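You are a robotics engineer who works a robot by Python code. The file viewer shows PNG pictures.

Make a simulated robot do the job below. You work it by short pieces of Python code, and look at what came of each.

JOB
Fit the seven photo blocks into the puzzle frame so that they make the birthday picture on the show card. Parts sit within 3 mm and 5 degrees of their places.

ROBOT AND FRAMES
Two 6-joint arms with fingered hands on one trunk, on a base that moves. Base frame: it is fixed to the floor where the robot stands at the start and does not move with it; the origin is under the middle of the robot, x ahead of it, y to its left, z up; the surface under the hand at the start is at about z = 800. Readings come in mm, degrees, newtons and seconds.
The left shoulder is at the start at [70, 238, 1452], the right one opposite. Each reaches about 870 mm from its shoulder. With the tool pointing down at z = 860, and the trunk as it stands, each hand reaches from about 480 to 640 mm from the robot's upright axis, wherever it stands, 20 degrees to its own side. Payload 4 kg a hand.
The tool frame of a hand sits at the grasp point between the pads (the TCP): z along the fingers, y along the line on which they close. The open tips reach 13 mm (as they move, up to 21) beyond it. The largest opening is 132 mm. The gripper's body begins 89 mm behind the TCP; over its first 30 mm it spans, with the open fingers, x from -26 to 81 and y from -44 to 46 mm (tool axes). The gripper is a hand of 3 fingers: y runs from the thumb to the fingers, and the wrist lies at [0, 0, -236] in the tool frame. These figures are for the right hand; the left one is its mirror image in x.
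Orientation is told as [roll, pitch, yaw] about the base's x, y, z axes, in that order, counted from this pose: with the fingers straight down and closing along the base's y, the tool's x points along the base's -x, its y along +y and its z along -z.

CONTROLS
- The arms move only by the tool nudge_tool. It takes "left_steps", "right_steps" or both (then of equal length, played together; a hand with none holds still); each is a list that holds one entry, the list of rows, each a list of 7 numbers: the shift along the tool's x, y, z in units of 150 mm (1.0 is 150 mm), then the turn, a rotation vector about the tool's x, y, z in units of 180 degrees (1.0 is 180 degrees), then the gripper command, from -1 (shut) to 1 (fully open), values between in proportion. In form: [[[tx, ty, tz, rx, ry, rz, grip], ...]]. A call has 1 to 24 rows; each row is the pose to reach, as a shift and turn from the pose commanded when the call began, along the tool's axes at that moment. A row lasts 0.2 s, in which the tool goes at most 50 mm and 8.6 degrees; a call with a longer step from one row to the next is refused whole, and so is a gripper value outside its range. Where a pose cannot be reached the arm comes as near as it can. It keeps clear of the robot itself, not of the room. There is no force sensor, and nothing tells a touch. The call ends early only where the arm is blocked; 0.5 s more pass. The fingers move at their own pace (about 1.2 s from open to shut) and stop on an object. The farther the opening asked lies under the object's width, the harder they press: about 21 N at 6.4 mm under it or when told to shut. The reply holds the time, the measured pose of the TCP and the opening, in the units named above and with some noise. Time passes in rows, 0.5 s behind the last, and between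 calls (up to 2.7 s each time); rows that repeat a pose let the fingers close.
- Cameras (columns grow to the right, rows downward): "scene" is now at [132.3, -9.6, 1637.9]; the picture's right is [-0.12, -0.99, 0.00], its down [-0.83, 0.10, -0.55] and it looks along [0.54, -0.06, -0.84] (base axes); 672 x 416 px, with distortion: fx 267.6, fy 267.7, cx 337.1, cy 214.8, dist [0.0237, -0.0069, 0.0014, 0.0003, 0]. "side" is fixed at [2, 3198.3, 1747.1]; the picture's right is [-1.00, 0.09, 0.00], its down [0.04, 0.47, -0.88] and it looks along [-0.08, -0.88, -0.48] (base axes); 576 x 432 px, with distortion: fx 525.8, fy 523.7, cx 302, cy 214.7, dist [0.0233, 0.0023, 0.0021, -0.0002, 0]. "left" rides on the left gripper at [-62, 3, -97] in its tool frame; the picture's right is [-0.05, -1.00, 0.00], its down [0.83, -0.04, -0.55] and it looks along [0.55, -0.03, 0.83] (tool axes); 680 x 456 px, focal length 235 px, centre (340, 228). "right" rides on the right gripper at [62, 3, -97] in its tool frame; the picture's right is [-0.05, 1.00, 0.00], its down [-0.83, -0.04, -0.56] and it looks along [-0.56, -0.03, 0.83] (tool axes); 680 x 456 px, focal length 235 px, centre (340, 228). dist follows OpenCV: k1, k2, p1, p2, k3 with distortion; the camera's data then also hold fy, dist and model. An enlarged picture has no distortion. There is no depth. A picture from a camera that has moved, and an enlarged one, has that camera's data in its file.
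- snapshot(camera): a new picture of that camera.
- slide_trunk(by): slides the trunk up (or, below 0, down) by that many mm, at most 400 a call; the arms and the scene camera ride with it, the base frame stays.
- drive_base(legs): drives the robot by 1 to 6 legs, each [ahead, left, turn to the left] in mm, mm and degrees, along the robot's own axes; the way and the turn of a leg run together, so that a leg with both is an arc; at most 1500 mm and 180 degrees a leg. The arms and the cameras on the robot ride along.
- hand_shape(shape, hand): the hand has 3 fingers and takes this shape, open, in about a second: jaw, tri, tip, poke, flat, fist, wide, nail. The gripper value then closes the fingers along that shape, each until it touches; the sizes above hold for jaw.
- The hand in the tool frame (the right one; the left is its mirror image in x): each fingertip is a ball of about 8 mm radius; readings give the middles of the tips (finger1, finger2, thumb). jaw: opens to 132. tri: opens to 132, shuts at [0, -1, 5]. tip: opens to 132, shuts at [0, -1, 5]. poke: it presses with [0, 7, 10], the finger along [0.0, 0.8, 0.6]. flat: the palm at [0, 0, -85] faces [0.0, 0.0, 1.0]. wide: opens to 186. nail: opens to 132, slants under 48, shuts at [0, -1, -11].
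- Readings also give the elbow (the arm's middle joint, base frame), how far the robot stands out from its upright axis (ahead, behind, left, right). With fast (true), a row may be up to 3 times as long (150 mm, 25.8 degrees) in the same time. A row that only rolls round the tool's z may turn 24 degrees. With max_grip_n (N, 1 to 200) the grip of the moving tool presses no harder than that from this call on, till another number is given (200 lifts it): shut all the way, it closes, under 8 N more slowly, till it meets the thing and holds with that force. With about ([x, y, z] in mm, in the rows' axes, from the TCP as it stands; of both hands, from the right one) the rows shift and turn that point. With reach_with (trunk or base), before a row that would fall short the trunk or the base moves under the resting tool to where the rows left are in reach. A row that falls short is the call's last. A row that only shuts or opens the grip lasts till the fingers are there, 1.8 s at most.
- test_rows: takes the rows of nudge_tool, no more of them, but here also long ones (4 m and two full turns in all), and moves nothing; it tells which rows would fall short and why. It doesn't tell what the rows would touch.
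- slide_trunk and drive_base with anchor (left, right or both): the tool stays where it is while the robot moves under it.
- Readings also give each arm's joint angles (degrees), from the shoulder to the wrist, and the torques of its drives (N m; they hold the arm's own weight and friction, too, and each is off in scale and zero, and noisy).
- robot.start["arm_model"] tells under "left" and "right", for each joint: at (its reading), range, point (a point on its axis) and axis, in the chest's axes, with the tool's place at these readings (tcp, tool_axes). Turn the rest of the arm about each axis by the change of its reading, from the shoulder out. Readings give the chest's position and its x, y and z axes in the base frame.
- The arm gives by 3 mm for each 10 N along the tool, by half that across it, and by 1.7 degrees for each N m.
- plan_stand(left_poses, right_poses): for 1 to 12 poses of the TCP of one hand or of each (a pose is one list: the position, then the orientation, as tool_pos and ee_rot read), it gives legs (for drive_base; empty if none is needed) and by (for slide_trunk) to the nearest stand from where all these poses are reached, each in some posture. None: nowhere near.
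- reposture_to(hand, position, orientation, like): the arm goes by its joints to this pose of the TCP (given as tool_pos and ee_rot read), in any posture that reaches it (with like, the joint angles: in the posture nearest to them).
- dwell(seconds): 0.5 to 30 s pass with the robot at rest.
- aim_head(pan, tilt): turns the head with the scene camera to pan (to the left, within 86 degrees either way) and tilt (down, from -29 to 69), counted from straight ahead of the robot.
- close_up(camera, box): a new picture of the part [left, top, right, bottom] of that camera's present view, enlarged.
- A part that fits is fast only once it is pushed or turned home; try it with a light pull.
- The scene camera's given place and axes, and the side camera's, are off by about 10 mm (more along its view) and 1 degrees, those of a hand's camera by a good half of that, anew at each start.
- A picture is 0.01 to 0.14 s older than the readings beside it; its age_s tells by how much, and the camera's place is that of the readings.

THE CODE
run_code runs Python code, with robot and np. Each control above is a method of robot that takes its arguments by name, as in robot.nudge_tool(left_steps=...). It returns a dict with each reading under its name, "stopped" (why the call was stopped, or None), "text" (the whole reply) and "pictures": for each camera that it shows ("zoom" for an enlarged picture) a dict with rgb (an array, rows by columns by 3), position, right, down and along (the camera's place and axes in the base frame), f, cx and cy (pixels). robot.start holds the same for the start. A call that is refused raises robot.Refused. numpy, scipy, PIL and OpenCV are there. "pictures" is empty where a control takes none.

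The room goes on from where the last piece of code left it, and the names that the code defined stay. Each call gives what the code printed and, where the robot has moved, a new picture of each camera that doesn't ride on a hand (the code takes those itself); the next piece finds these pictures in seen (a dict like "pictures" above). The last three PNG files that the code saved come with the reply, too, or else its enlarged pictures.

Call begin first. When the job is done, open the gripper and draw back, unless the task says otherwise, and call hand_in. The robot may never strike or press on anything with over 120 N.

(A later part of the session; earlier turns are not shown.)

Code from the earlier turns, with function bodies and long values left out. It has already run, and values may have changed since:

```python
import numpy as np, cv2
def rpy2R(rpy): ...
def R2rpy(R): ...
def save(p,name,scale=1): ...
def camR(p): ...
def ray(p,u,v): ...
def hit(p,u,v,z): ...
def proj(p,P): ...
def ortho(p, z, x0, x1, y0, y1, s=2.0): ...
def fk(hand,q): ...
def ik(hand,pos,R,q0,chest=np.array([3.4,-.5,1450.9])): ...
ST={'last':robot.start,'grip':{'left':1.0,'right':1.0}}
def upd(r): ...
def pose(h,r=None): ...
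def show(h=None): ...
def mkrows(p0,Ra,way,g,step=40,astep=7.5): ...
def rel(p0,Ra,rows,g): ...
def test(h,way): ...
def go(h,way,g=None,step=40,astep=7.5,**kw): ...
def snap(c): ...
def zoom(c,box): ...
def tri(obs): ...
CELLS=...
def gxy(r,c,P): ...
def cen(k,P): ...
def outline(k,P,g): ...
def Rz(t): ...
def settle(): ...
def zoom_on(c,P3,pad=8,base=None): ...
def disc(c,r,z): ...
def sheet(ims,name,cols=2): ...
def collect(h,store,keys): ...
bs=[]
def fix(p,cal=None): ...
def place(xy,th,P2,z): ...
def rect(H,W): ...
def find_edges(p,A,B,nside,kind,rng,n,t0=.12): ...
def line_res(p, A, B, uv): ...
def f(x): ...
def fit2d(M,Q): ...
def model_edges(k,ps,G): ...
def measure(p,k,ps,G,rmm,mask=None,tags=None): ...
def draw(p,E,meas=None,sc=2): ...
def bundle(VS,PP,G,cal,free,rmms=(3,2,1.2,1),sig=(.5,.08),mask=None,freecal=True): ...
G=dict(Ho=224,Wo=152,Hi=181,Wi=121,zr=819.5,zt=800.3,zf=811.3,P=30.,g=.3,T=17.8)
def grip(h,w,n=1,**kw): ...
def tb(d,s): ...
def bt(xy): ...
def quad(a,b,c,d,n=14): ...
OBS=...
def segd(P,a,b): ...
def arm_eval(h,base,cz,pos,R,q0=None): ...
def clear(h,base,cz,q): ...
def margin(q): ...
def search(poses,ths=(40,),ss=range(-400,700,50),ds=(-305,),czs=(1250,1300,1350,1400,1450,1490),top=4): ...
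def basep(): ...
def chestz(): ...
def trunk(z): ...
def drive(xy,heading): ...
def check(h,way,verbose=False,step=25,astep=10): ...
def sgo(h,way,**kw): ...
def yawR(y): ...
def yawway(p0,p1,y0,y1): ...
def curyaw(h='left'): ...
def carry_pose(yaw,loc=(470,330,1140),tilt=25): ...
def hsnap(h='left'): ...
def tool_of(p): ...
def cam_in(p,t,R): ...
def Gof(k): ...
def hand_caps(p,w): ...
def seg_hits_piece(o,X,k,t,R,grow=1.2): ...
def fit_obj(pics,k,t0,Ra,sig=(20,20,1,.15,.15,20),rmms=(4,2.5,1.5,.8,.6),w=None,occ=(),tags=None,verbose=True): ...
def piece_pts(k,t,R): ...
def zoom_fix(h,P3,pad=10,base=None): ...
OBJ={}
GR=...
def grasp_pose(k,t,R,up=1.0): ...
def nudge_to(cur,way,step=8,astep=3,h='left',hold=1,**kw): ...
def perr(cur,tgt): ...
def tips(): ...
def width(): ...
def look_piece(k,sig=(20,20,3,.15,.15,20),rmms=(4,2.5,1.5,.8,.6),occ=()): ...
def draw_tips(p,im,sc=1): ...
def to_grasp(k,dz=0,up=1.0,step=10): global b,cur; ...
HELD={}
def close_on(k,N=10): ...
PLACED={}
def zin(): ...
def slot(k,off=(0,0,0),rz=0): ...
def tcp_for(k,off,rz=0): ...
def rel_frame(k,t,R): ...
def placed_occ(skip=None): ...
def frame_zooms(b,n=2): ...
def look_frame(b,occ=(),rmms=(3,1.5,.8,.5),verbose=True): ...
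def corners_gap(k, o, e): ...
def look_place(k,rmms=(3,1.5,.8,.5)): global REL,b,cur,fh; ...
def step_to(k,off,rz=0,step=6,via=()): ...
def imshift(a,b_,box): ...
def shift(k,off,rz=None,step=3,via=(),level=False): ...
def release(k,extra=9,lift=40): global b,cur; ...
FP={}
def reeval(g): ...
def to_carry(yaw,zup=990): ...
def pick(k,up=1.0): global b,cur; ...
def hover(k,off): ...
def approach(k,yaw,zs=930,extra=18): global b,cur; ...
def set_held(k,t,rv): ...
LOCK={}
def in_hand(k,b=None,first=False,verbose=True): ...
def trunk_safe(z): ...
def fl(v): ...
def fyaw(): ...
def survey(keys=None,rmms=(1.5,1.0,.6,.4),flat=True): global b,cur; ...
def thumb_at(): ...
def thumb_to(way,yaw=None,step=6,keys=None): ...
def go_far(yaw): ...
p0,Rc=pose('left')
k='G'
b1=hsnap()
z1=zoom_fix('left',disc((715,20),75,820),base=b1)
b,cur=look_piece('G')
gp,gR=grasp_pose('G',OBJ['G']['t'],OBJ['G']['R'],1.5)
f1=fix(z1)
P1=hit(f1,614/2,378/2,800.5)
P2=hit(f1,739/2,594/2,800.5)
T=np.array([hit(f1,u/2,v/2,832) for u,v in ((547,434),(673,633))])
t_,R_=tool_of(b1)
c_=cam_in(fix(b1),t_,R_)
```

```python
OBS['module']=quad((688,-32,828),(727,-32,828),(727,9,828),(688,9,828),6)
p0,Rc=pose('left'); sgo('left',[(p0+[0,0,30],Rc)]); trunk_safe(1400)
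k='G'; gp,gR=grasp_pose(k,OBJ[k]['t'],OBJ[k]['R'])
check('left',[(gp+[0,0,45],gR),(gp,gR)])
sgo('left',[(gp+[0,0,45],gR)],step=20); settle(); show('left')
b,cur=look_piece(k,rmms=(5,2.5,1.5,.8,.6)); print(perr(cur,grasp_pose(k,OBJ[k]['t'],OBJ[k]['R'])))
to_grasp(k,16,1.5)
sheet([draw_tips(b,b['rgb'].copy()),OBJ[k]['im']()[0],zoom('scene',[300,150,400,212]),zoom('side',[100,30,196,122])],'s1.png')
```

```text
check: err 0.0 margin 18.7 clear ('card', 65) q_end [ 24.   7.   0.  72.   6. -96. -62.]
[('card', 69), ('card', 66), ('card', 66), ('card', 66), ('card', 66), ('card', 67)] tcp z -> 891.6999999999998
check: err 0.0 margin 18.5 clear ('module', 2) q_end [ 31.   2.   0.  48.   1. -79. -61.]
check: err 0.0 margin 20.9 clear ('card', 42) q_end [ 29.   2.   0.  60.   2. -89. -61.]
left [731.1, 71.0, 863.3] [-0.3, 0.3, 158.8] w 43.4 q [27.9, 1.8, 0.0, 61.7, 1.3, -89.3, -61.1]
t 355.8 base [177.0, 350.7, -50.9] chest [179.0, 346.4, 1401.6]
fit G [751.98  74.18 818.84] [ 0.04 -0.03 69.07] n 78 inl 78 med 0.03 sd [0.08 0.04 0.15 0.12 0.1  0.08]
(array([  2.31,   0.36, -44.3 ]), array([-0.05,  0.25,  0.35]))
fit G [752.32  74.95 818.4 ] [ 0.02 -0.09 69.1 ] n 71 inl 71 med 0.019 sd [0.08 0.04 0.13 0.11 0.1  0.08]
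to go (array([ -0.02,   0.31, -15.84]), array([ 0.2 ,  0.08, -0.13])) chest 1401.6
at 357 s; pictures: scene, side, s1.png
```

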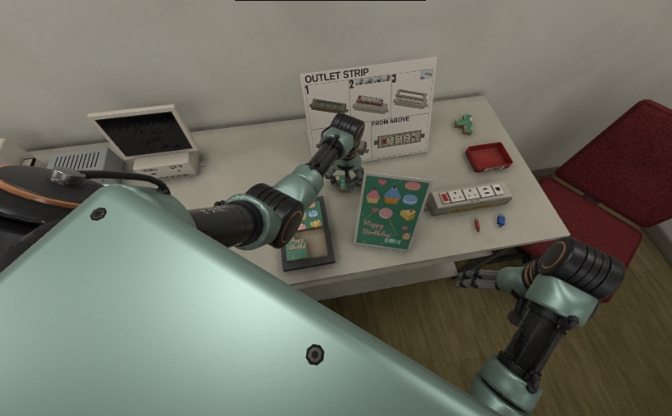

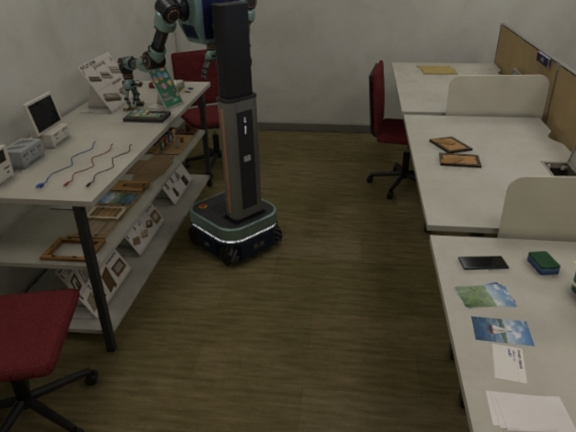

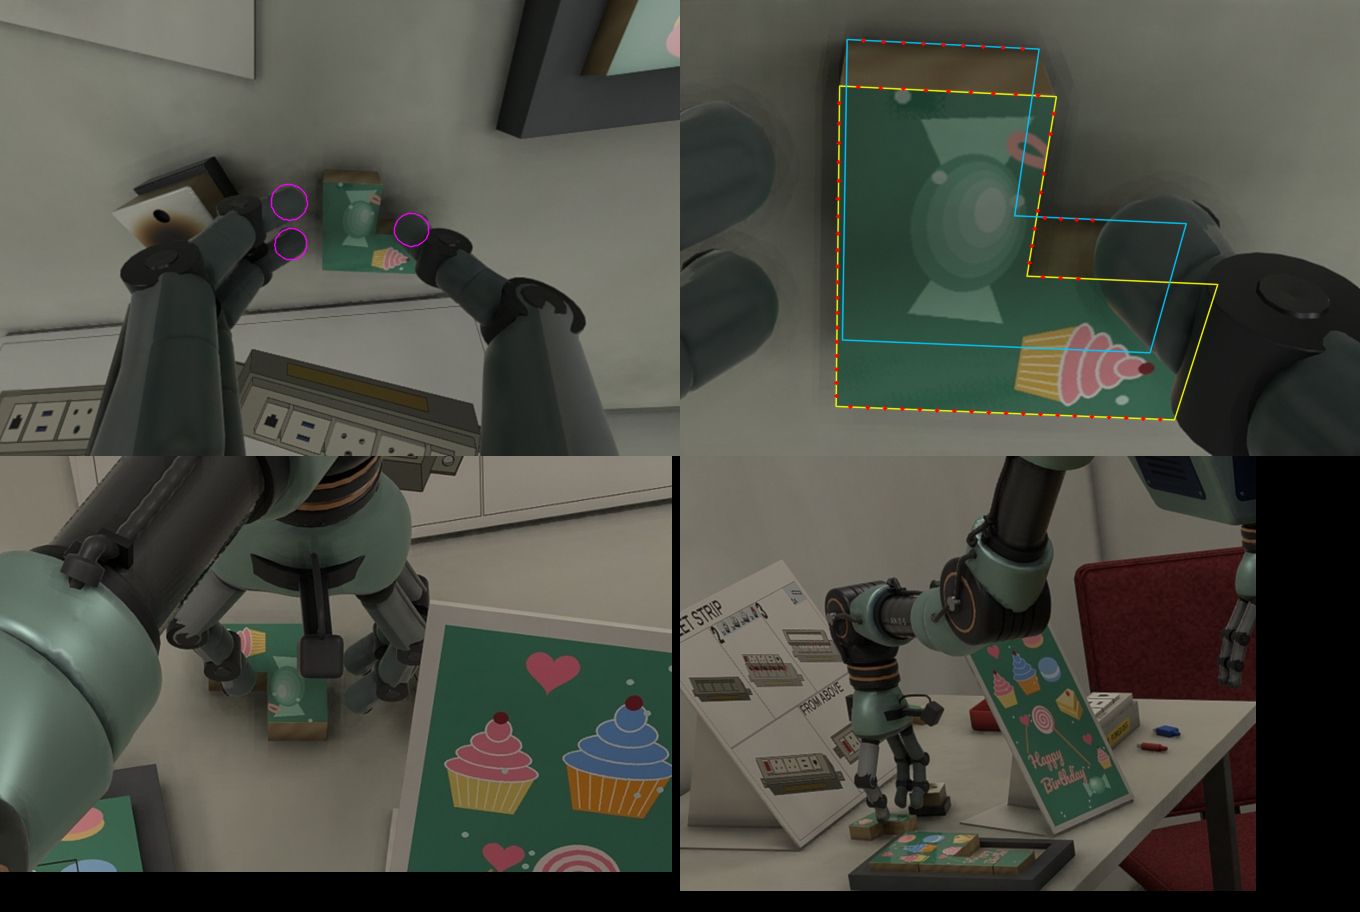

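```python
k='G'; pick(k,up=1.5)
p0,Rc=pose('left')
sgo('left',[(p0+[0,0,20],Rc),(np.r_[tb(290,260),885],Rc)],step=25)
trunk_safe(1470)
tp,tR=tcp_for(k,(2.5,-2.5,40)); p0,Rc=pose('left')
sgo('left',yawway(p0,tp+[30,10,70],curyaw(),-281)+[(tp,tR)],step=25); settle(); show('left')
look_place(k,(8,5,3,1.5,.8,.5)); LOCK[k]=HELD[k]
sheet(OBJ['fr']['im']()+[b,fh['im']()[0]],'s1.png')
```

```text
fit G [752.34  74.99 818.36] [ 0.03 -0.1  69.1 ] n 71 inl 71 med 0.023 sd [0.08 0.04 0.13 0.11 0.1  0.08]
to go (array([  0.01,   0.25, -15.78]), array([ 0.19,  0.07, -0.12])) chest 1401.6
fit G [752.42  74.86 818.5 ] [ 0.1  -0.01 69.19] n 72 inl 72 med 0.02 sd [0.08 0.03 0.1  0.1  0.09 0.07]
to go (array([-0.23, -0.32, -0.43]), array([-0.37, -0.34, -0.09])) chest 1401.6
width 25.2 [[-12.3, 20.5, 4.4], [11.9, 21.4, 5.4], [0.8, -21.4, 4.3]]
in hand G [17.42 -9.62  1.72] rot(tool axes) [ 0.13  0.35 -1.06] n 55 55 sd [0.14 0.06 0.19 0.19 0.14 0.13]
width 25.2
in hand G [17.5  -9.65  2.  ] rot(tool axes) [ 0.15 -0.1  -1.09] n 54 54 sd [0.14 0.06 0.2  0.19 0.14 0.13]
check: err 0.0 margin 17.6 clear ('card', 39) q_end [ 13.  18.   0.  84.  17. -97. -62.]
[('poster', 118), ('poster', 125), ('card', 122), ('card', 119), ('card', 116), ('card', 112)] tcp z -> 953.5
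check: err 0.0 margin 14.4 clear ('card', 79) q_end [ -17.   -3.    0.  104.   -3.  -87. -142.]
left [546.8, 242.3, 875.4] [0.3, -0.1, 78.0] w 25.8 q [-17.5, -3.4, 0.0, 105.0, -3.1, -87.7, -141.9]
t 372.0 base [177.0, 350.7, -50.9] chest [179.2, 347.3, 1470.2]
in hand G [17.51 -9.52  2.17] rot(tool axes) [ 0.23 -1.79 -0.94] n 54 54 sd [0.05 0.14 0.19 0.14 0.17 0.12]
fit fr [622.73 248.91 819.73] [ -0.01  -0.08 -10.99] n 71 inl 71 med 0.005 sd [0.08 0.16 0.17 0.05 0.12 0.04]
  block off its place [ 2.02 -1.11 42.44] tilt/turn [ 1.86  0.13 -0.13] {'top': 118.78, 'bot': 2.69, 'left': 61.25, 'right': 0.18, 'zlow': 33.96, 'zhigh': 36.03}
at 372 s; pictures: scene, side, s1.png
```

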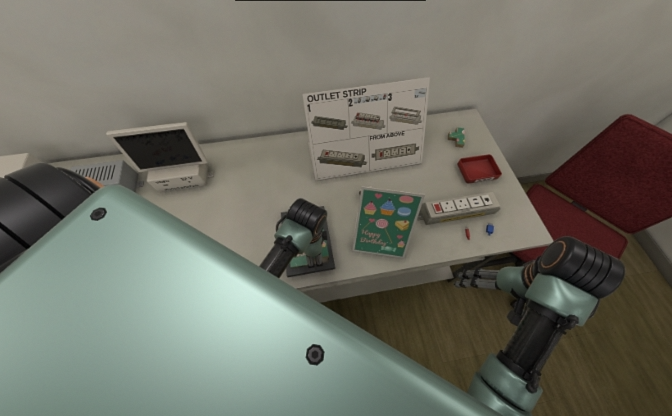

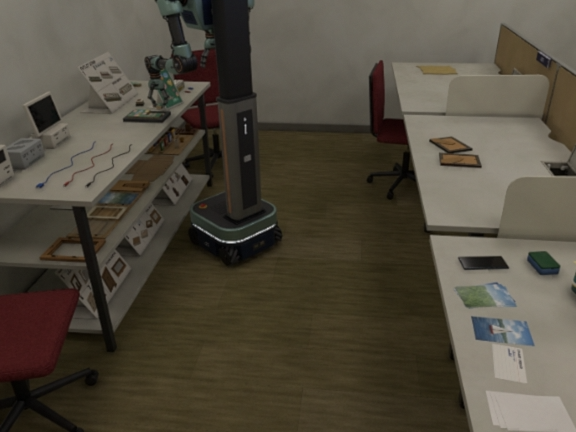

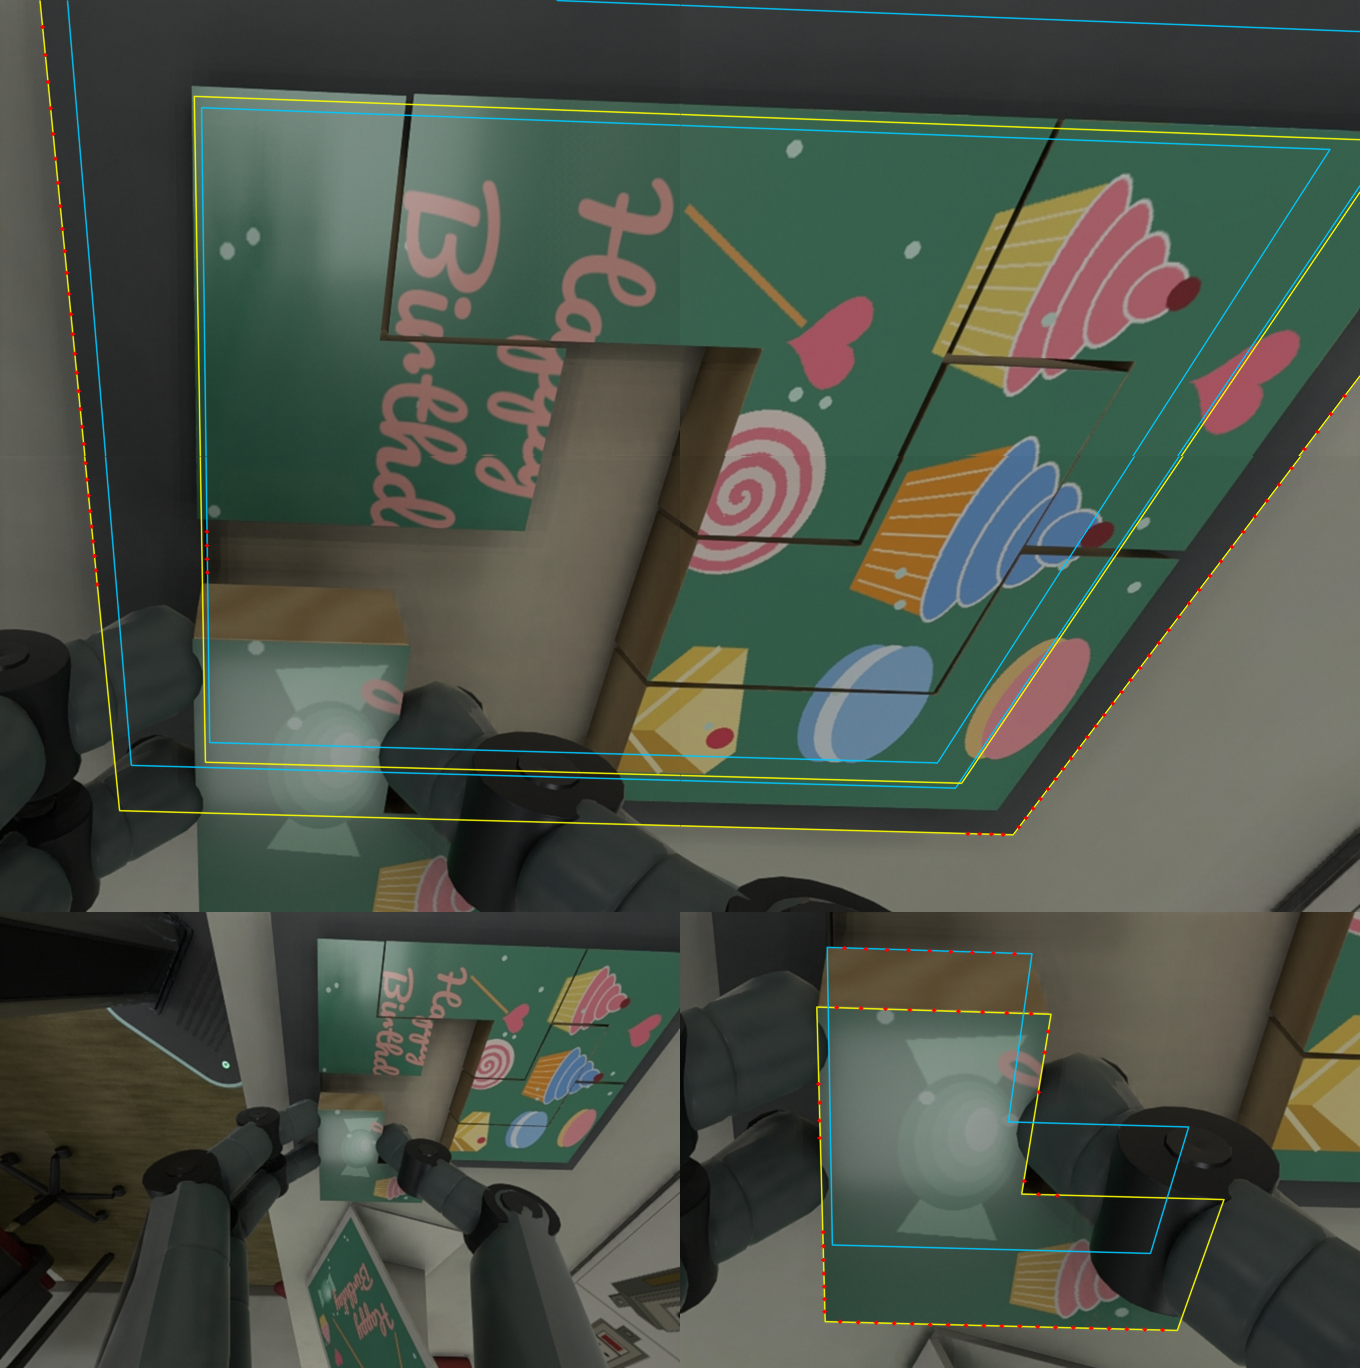

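```python
def cross(keys,held):
    out={}
    for j in keys:
        v=PLACED[j]; t,R=slot(j,np.r_[v[:2],0],v[2]); z=zoom_fix('left',piece_pts(j,t,R),base=b)
        if z is None: continue
        f=fit_obj([z],j,t,R,sig=(1.5,1.5,.05,.02,.02,1.5),rmms=(1.5,1,.6,.4),w=width(),occ=placed_occ(j)+[(held,fh['t'],fh['R'])],tags=['pt'],verbose=False)
        o,e=rel_frame(j,f['t'],f['R']); print('   cross',j,o[:2].round(2),round(e[2],2),'was',v.round(2),'n',f['n'],f['inl'],'sd',f['sd'][[0,1,5]].round(2)); out[j]=f
    return out
shift(k,(3,-2,22),rz=0,step=6,level=True); cross('FD',k)
shift(k,(3,-1.6,10.8),rz=0,step=4); cross('FD',k)
shift(k,(2.8,0.25,10),rz=0,step=2); cross('FD',k)
sheet(OBJ['fr']['im']()+[b,fh['im']()[0]],'s1.png')
```

```text
in hand G [17.5  -9.52  2.15] rot(tool axes) [ 0.28 -1.83 -0.92] n 43 43 sd [0.04 0.1  0.11 0.1  0.13 0.1 ]
fit fr [622.85 248.38 820.69] [  0.06   0.05 -10.89] n 58 inl 58 med 0.006 sd [0.07 0.15 0.12 0.07 0.07 0.05]
  block off its place [ 3.85 -2.66 21.43] tilt/turn [-0.2  -0.29 -0.15] {'top': 116.82, 'bot': 4.65, 'left': 63.43, 'right': -2.05, 'zlow': 13.58, 'zhigh': 14.09}
   cross F [-0.54  0.65] -0.41 was [-0.43  0.67 -0.38] n 46 46 sd [0.03 0.03 0.07]
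   cross D [0.36 0.78] -0.1 was [ 0.35  0.84 -0.06] n 49 49 sd [0.07 0.03 0.05]
in hand G [17.49 -9.5   2.13] rot(tool axes) [ 0.24 -1.85 -0.89] n 45 45 sd [0.04 0.1  0.11 0.1  0.13 0.1 ]
fit fr [621.62 249.24 820.41] [  0.08  -0.08 -10.96] n 52 inl 52 med 0.008 sd [0.08 0.16 0.14 0.09 0.06 0.06]
  block off its place [ 2.69 -1.59 11.07] tilt/turn [-0.16 -0.3  -0.16] {'top': 117.97, 'bot': 3.48, 'left': 62.34, 'right': -0.97, 'zlow': 3.24, 'zhigh': 3.72}
   cross F [-0.58  0.57] -0.37 was [-0.43  0.67 -0.38] n 47 47 sd [0.03 0.03 0.07]
   cross D [0.32 0.7 ] -0.07 was [ 0.35  0.84 -0.06] n 50 50 sd [0.07 0.03 0.05]
in hand G [17.48 -9.49  2.12] rot(tool axes) [ 0.23 -1.86 -0.88] n 45 45 sd [0.04 0.1  0.11 0.1  0.13 0.1 ]
fit fr [621.72 248.09 819.54] [  0.01   0.01 -10.97] n 39 inl 39 med 0.007 sd [0.12 0.18 0.24 0.14 0.07 0.08]
  block off its place [ 2.82 -0.04  9.42] tilt/turn [-0.05 -0.21  0.28] {'top': 117.76, 'bot': 3.49, 'left': 60.8, 'right': 0.6, 'zlow': 1.69, 'zhigh': 1.97}
   cross F [-0.51  0.65] -0.43 was [-0.43  0.67 -0.38] n 47 47 sd [0.03 0.03 0.07]
   cross D [0.51 0.77] -0.12 was [ 0.35  0.84 -0.06] n 45 45 sd [0.08 0.03 0.05]
at 377 s; pictures: scene, side, s1.png
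```

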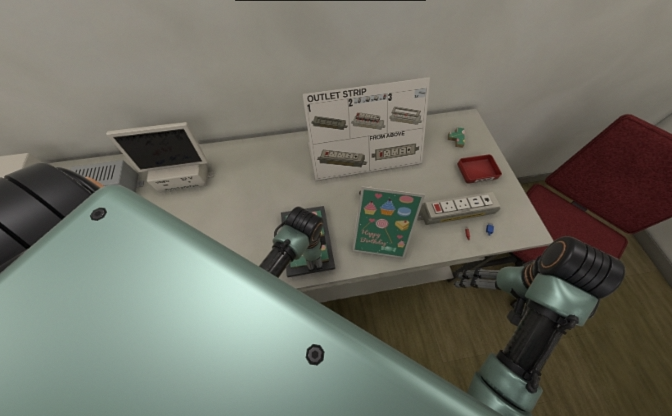

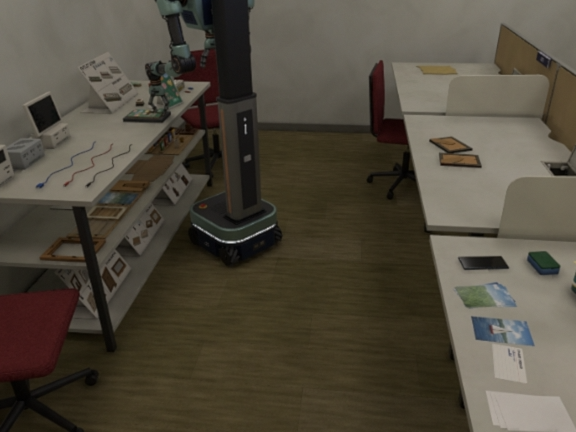

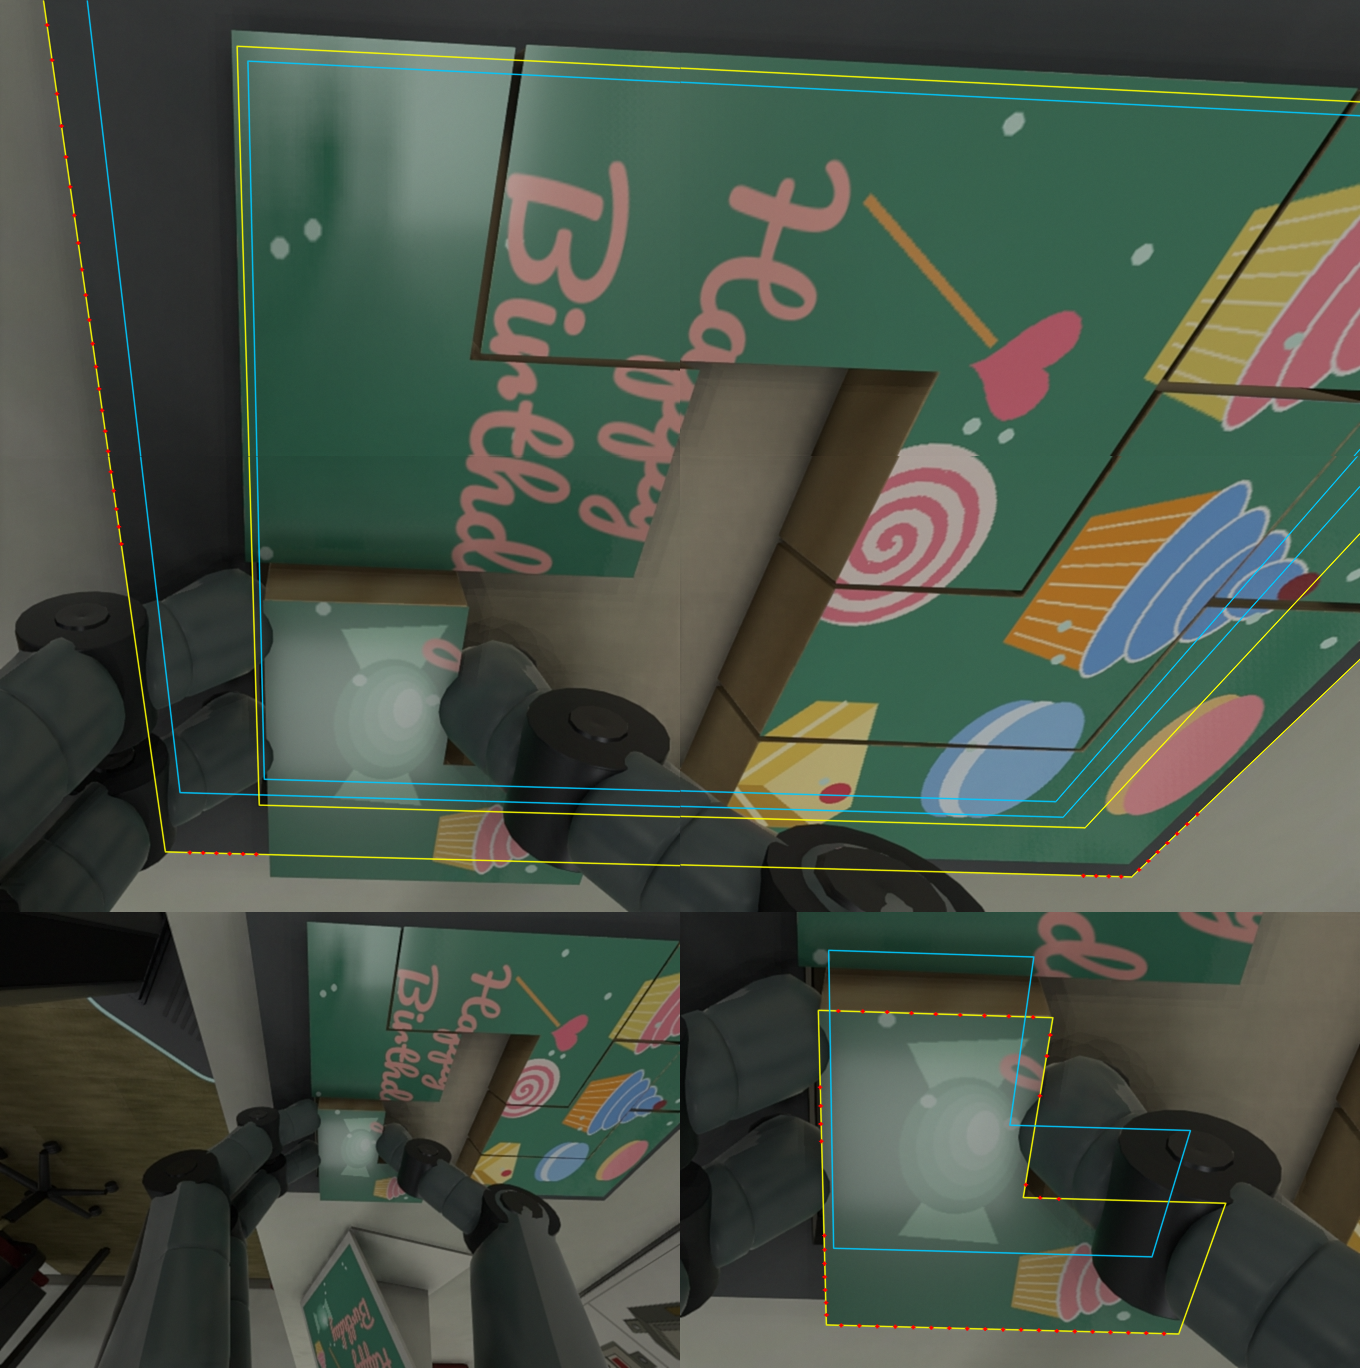

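```python
shift(k,(0.45,0.3,9.3),rz=0,step=1.5); cross('F',k)
gp_=corners_gap(k,*REL); assert gp_['bot']>.5 and gp_['right']>.5
shift(k,(0.3,0.25,3.6),step=2); cross('F',k); print(ST['last']['left_joint torques'])
sheet([b,fh['im']()[0]],'s1.png')
```

```text
in hand G [17.49 -9.5   2.13] rot(tool axes) [ 0.2  -1.86 -0.84] n 45 45 sd [0.04 0.1  0.12 0.1  0.14 0.11]
fit fr [621.62 248.88 820.75] [ -0.01  -0.01 -10.99] n 51 inl 51 med 0.006 sd [0.08 0.18 0.15 0.09 0.06 0.07]
  block off its place [0.18 0.58 9.5 ] tilt/turn [-0.1  -0.13 -0.23] {'top': 120.53, 'bot': 0.89, 'left': 60.13, 'right': 1.18, 'zlow': 1.78, 'zhigh': 2.02}
   cross F [-0.56  0.67] -0.41 was [-0.43  0.67 -0.38] n 37 37 sd [0.03 0.03 0.07]
in hand G [17.48 -9.47  2.13] rot(tool axes) [ 0.2  -1.85 -0.83] n 46 46 sd [0.04 0.1  0.11 0.1  0.13 0.1 ]
fit fr [622.32 248.23 820.63] [  0.04  -0.02 -10.97] n 50 inl 50 med 0.007 sd [0.08 0.15 0.16 0.11 0.05 0.06]
  block off its place [0.13 0.49 3.56] tilt/turn [-0.08 -0.12 -0.23] {'top': 120.58, 'bot': 0.84, 'left': 60.2, 'right': 1.1, 'zlow': -4.14, 'zhigh': -3.94}
   cross F [-0.56  0.66] -0.42 was [-0.43  0.67 -0.38] n 36 36 sd [0.03 0.03 0.08]
[2.29, -0.54, -0.89, 5.82, 0.03, 0.12, 0.09]
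at 380 s; pictures: scene, side, s1.png
```

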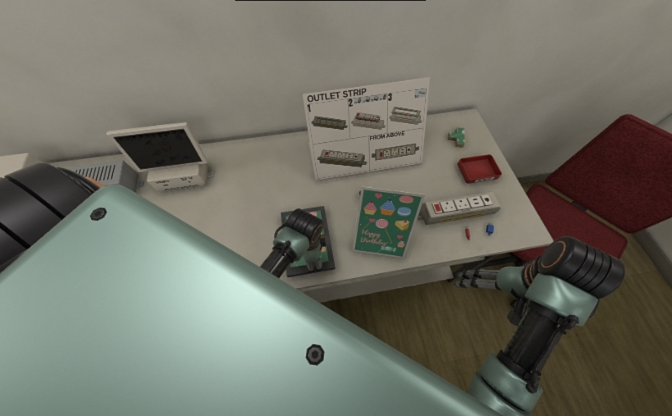

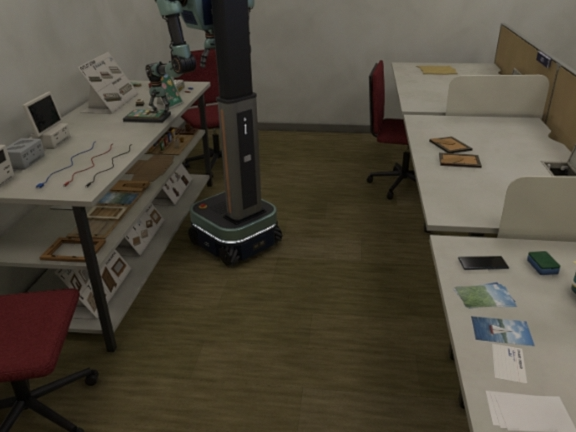

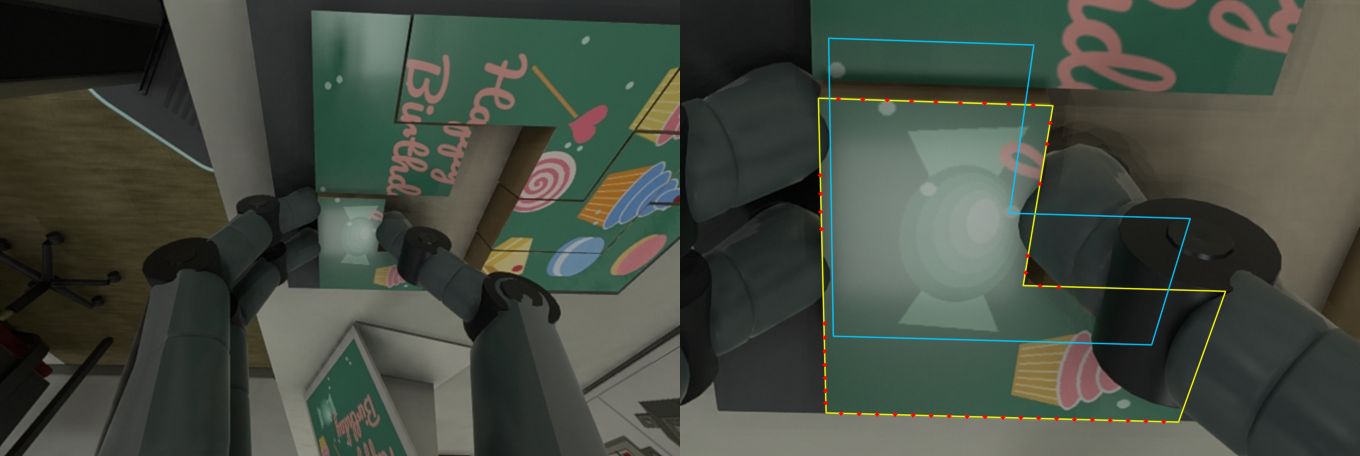

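```python
shift(k,(-0.5,-0.5,2.8),step=1); print(ST['last']['left_joint torques'])
release(k)
grip('left',132)
sgo('left',[(fl((-50,-5,75)),yawR(fyaw()-270))],step=20); settle(); survey()
sheet([b,FP['G']['im']()[0],FP['F']['im']()[0],FP['D']['im']()[0]],'s1.png')
```

```text
in hand G [17.42 -9.49  2.11] rot(tool axes) [ 0.21 -1.91 -0.96] n 45 45 sd [0.04 0.1  0.12 0.1  0.13 0.1 ]
fit fr [623.17 250.55 820.58] [  0.01  -0.06 -11.  ] n 29 inl 29 med 0.005 sd [1.53 3.32 2.95 0.15 0.1  0.07]
  block off its place [-0.91 -2.92  1.08] tilt/turn [-0.01 -0.12 -0.08] {'top': 121.64, 'bot': -0.14, 'left': 63.66, 'right': -2.2, 'zlow': -6.58, 'zhigh': -6.45}
[2.62, -0.5, -1.03, 6.08, 0.11, 0.19, 0.08]
weak frame fit 40 [1.52 3.29 2.95 0.15 0.05 0.06]
  G off [-0.15 -0.17 -0.01] rot [ 0.   -0.    0.69] n 38 38 sd [0.03 0.07 0.08]
weak frame fit 90 [0.05 0.12 0.1  0.05 0.06 0.04]
  A off [0.74 0.53 0.01] rot [-0.   -0.   -0.15] n 29 29 sd [0.1  0.04 0.1 ]
  B off [ 0.65  0.03 -0.  ] rot [ 0.    0.   -0.71] n 7 7 sd [0.33 1.47 0.48]
  C off [ 0.83 -0.58  0.01] rot [-0.   -0.   -0.06] n 36 36 sd [0.07 0.08 0.14]
  D off [0.32 0.73 0.  ] rot [-0.   -0.   -0.08] n 48 48 sd [0.06 0.03 0.05]
  F off [-0.56  0.59  0.01] rot [-0.    0.   -0.35] n 44 44 sd [0.03 0.03 0.07]
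  G off [ 0.27 -0.14  0.01] rot [-0.   0.   0.6] n 55 55 sd [0.03 0.04 0.07]
check: err 0.0 margin 22.3 clear ('card', 117) q_end [ -16.    1.    0.  107.    1.  -91. -140.]
  A off [0.73 0.61 0.02] rot [-0.   -0.   -0.11] n 46 46 sd [0.06 0.03 0.07]
  B off [ 0.64  0.03 -0.  ] rot [-0.   -0.   -0.69] n 7 7 sd [0.32 1.47 0.44]
  C off [ 0.85 -0.58  0.02] rot [-0. -0.  0.] n 43 43 sd [0.06 0.04 0.06]
  D off [0.31 0.76 0.01] rot [-0.   -0.   -0.08] n 46 46 sd [0.05 0.03 0.05]
  F off [-0.56  0.61  0.01] rot [-0.    0.   -0.41] n 43 43 sd [0.03 0.03 0.07]
  G off [ 0.29 -0.13  0.02] rot [-0.   -0.    0.68] n 66 66 sd [0.02 0.04 0.06]
at 388 s; pictures: scene, side, s1.png
```

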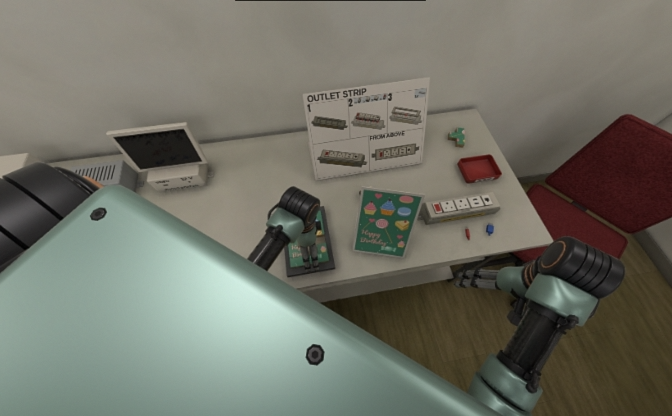

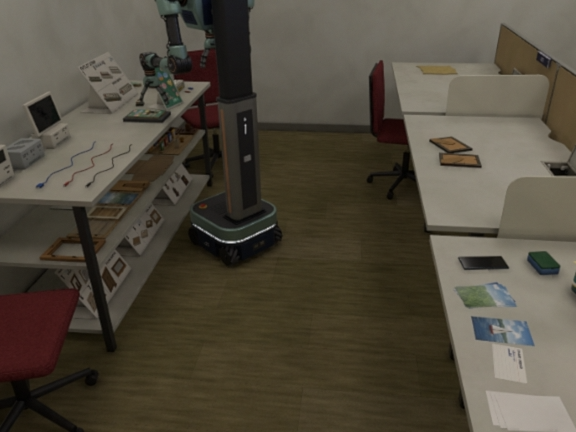

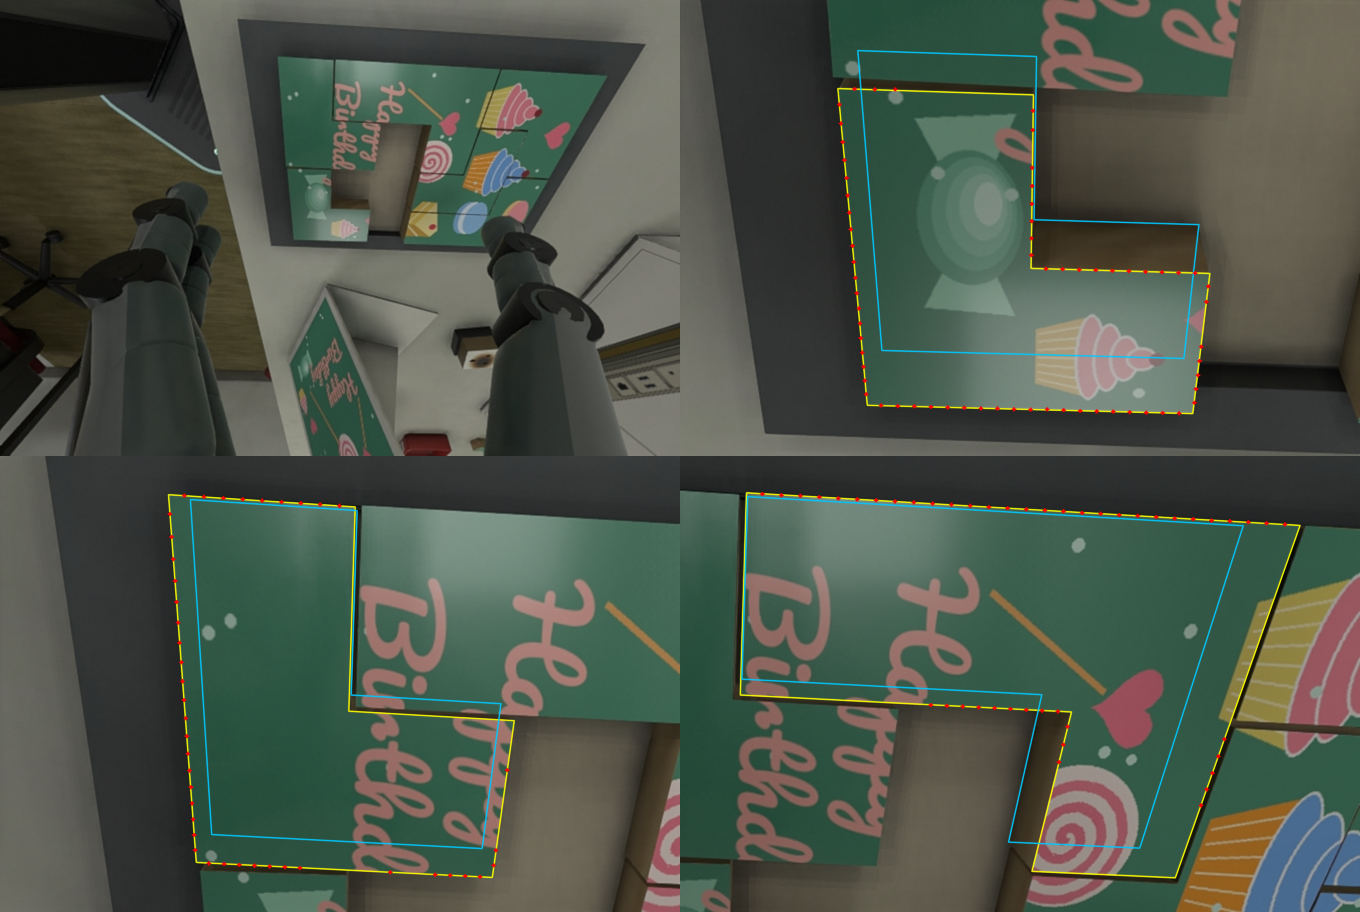

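```python
ANCH=['A','C','F']
def exposed_edges(j):
    v=PLACED[j]; o=outline(j,30,G['g']); V=place(cen(j,30)+v[:2],v[2],o,zin()); out=[]
    filled={c for i in PLACED for c in CELLS[i]}
    for i in range(len(V)):
        A,B_=V[i],V[(i+1)%len(V)]; L=np.linalg.norm(B_-A); d=(B_-A)/L; n=np.array([d[1],-d[0],0]); m=int(round(L/30))
        for u in range(m):
            a=A+(B_-A)*u/m; c=A+(B_-A)*(u+1)/m; mid=(a+c)/2+15*n
            if (int(np.floor(3-mid[0]/30)),int(np.floor(2-mid[1]/30))) not in filled: out.append((a,c,n,'pt'))
    return out
_me=model_edges
def model_edges(k,ps,G_):
    E=_me(k,ps,G_)
    if k=='fr':
        for j in ANCH: E=E+exposed_edges(j)
    return E
survey()
thumb_to([(-15,-44,40),(-15,-44,22)],yaw=-270,step=12,keys='G')
thumb_to([(-15.5,-44,5)],step=5,keys='G')
thumb_to([(-19.8,-44,5)],step=1.5,keys='G')
sheet([draw_tips(b,b['rgb'].copy()),FP['G']['im']()[0]]+OBJ['fr']['im'](),'s1.png')
```

```text
A off [0.72 0.61 0.02] rot [-0.   -0.   -0.12] n 46 46 sd [0.06 0.03 0.07]
  B off [ 0.62  0.03 -0.  ] rot [-0.   -0.   -0.71] n 7 7 sd [0.32 1.47 0.44]
  C off [ 0.85 -0.58  0.02] rot [-0. -0. -0.] n 43 43 sd [0.06 0.04 0.06]
  D off [0.3  0.76 0.01] rot [-0.   -0.   -0.08] n 47 47 sd [0.05 0.03 0.05]
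  F off [-0.57  0.61  0.01] rot [-0.   0.  -0.4] n 42 42 sd [0.03 0.03 0.07]
  G off [ 0.28 -0.12  0.02] rot [-0.   -0.    0.68] n 65 65 sd [0.02 0.04 0.06]
weak frame fit 95 [0.17 0.47 0.66 0.15 0.05 0.04]
  G off [ 0.52 -0.01  0.07] rot [-0.   -0.    0.74] n 63 63 sd [0.03 0.05 0.07]
thumb [-14.62 -43.44  22.76] torq [2.66, -1.89, -0.75, 6.08, 0.05, 0.12, 0.13]
  G off [ 0.29 -0.12 -0.01] rot [ 0.   -0.    0.64] n 66 66 sd [0.03 0.04 0.06]
thumb [-15.5  -43.81   3.59] torq [2.88, -1.92, -0.88, 5.64, -0.05, 0.11, 0.13]
weak frame fit 85 [0.76 2.66 2.97 0.15 0.05 0.04]
  G off [-0.2  -0.74 -0.08] rot [0.01 0.   0.42] n 65 47 sd [0.03 0.05 0.09]
thumb [-19.85 -45.67   4.66] torq [3.33, -1.53, -0.73, 5.49, 0.02, 0.05, 0.12]
at 394 s; pictures: scene, side, s1.png
```

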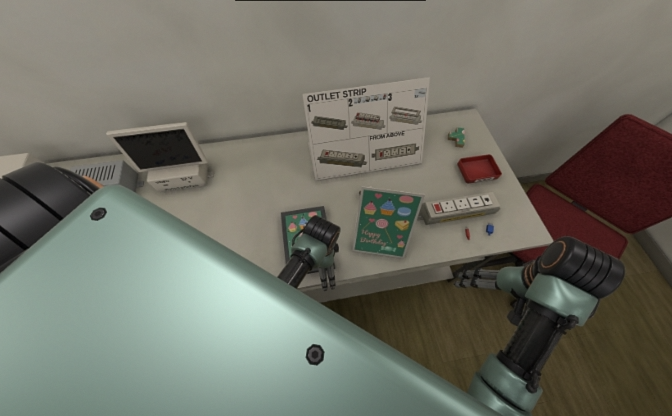

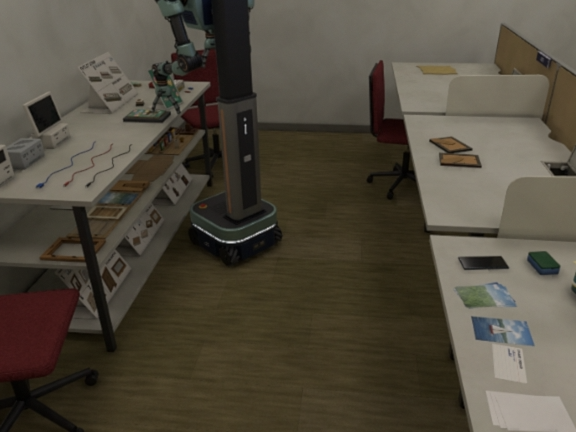

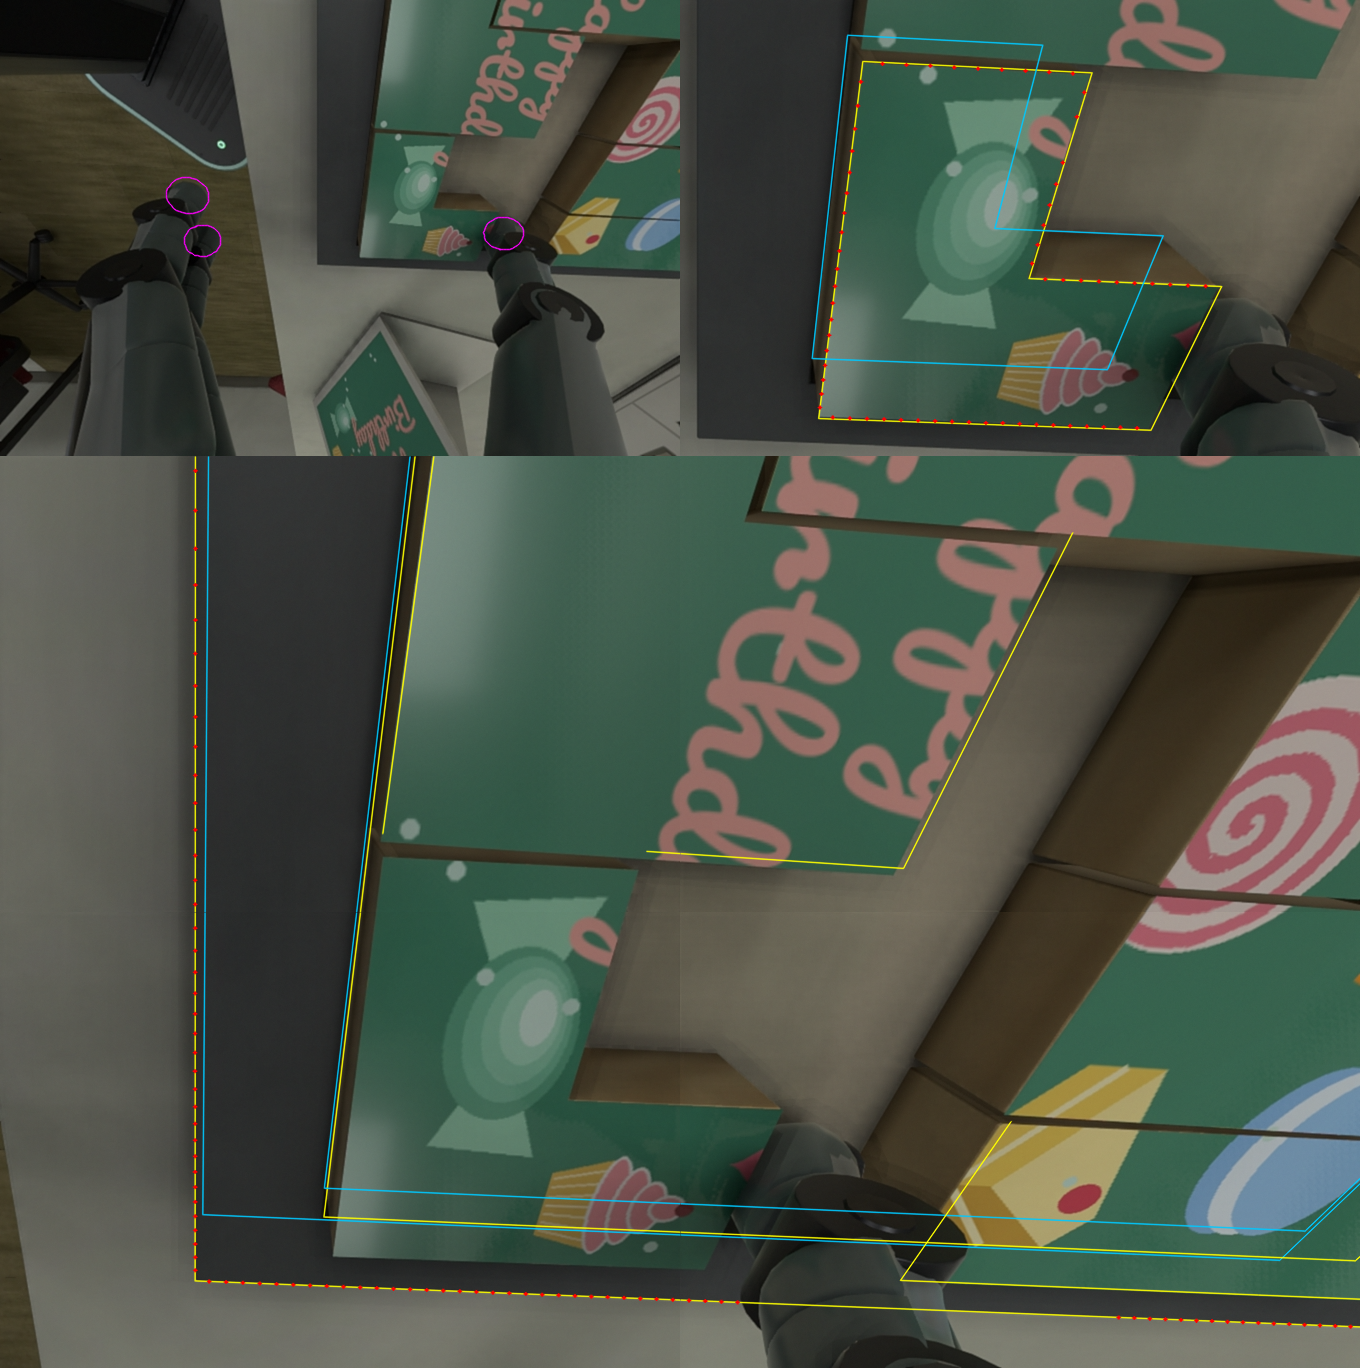

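```python
_sh=seg_hits_piece
def seg_hits_piece(o,X,k_,t,R,grow=1.2):
    if grow>0 and (R.T@(X-t))[2]>-1: return False
    return _sh(o,X,k_,t,R,grow)
survey('GF'); print(thumb_at().round(2),OBJ['fr']['sd'].round(2))
thumb_to([(-21.3,thumb_at()[1],5)],step=1,keys='GF')
thumb_to([(-15.5,-44,5),(-15.5,-44,30),(-15.5,-30,60)],step=8)
sheet([b,FP['G']['im']()[0]],'s1.png')
```

```text
weak frame fit 118 [0.02 0.06 0.09 0.05 0.04 0.03]
  G off [-0.01 -0.17  0.  ] rot [-0.   -0.    0.33] n 69 69 sd [0.03 0.03 0.06]
  F not in view
[-19.77 -44.72   5.59] [0.02 0.06 0.09 0.05 0.04 0.03]
weak frame fit 116 [0.02 0.06 0.09 0.05 0.04 0.03]
  G off [-0.84 -0.2   0.  ] rot [-0.    0.   -0.02] n 69 69 sd [0.03 0.04 0.06]
  F not in view
thumb [-21.05 -44.99   4.97] torq [2.44, -1.9, -0.98, 5.49, 0.12, -0.01, 0.09]
  A off [0.76 0.6  0.  ] rot [-0.    0.   -0.06] n 36 36 sd [0.08 0.04 0.09]
  B off [ 0.61 -0.1  -0.01] rot [-0.    0.   -0.58] n 55 55 sd [0.05 0.04 0.08]
  C off [ 0.87 -0.53  0.01] rot [-0.    0.   -0.01] n 64 64 sd [0.06 0.04 0.05]
  D off [0.22 0.73 0.04] rot [-0.   -0.01 -0.04] n 67 66 sd [0.04 0.02 0.04]
  F off [-0.53  0.59  0.  ] rot [ 0.   0.  -0.4] n 51 51 sd [0.03 0.03 0.06]
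  G off [-0.8  -0.19  0.01] rot [-0.    0.    0.01] n 72 72 sd [0.02 0.03 0.06]
thumb [-16.44 -29.91  59.27] torq [2.56, -1.45, -1.22, 6.1, 0.0, 0.06, 0.07]
at 399 s; pictures: scene, side, s1.png
```

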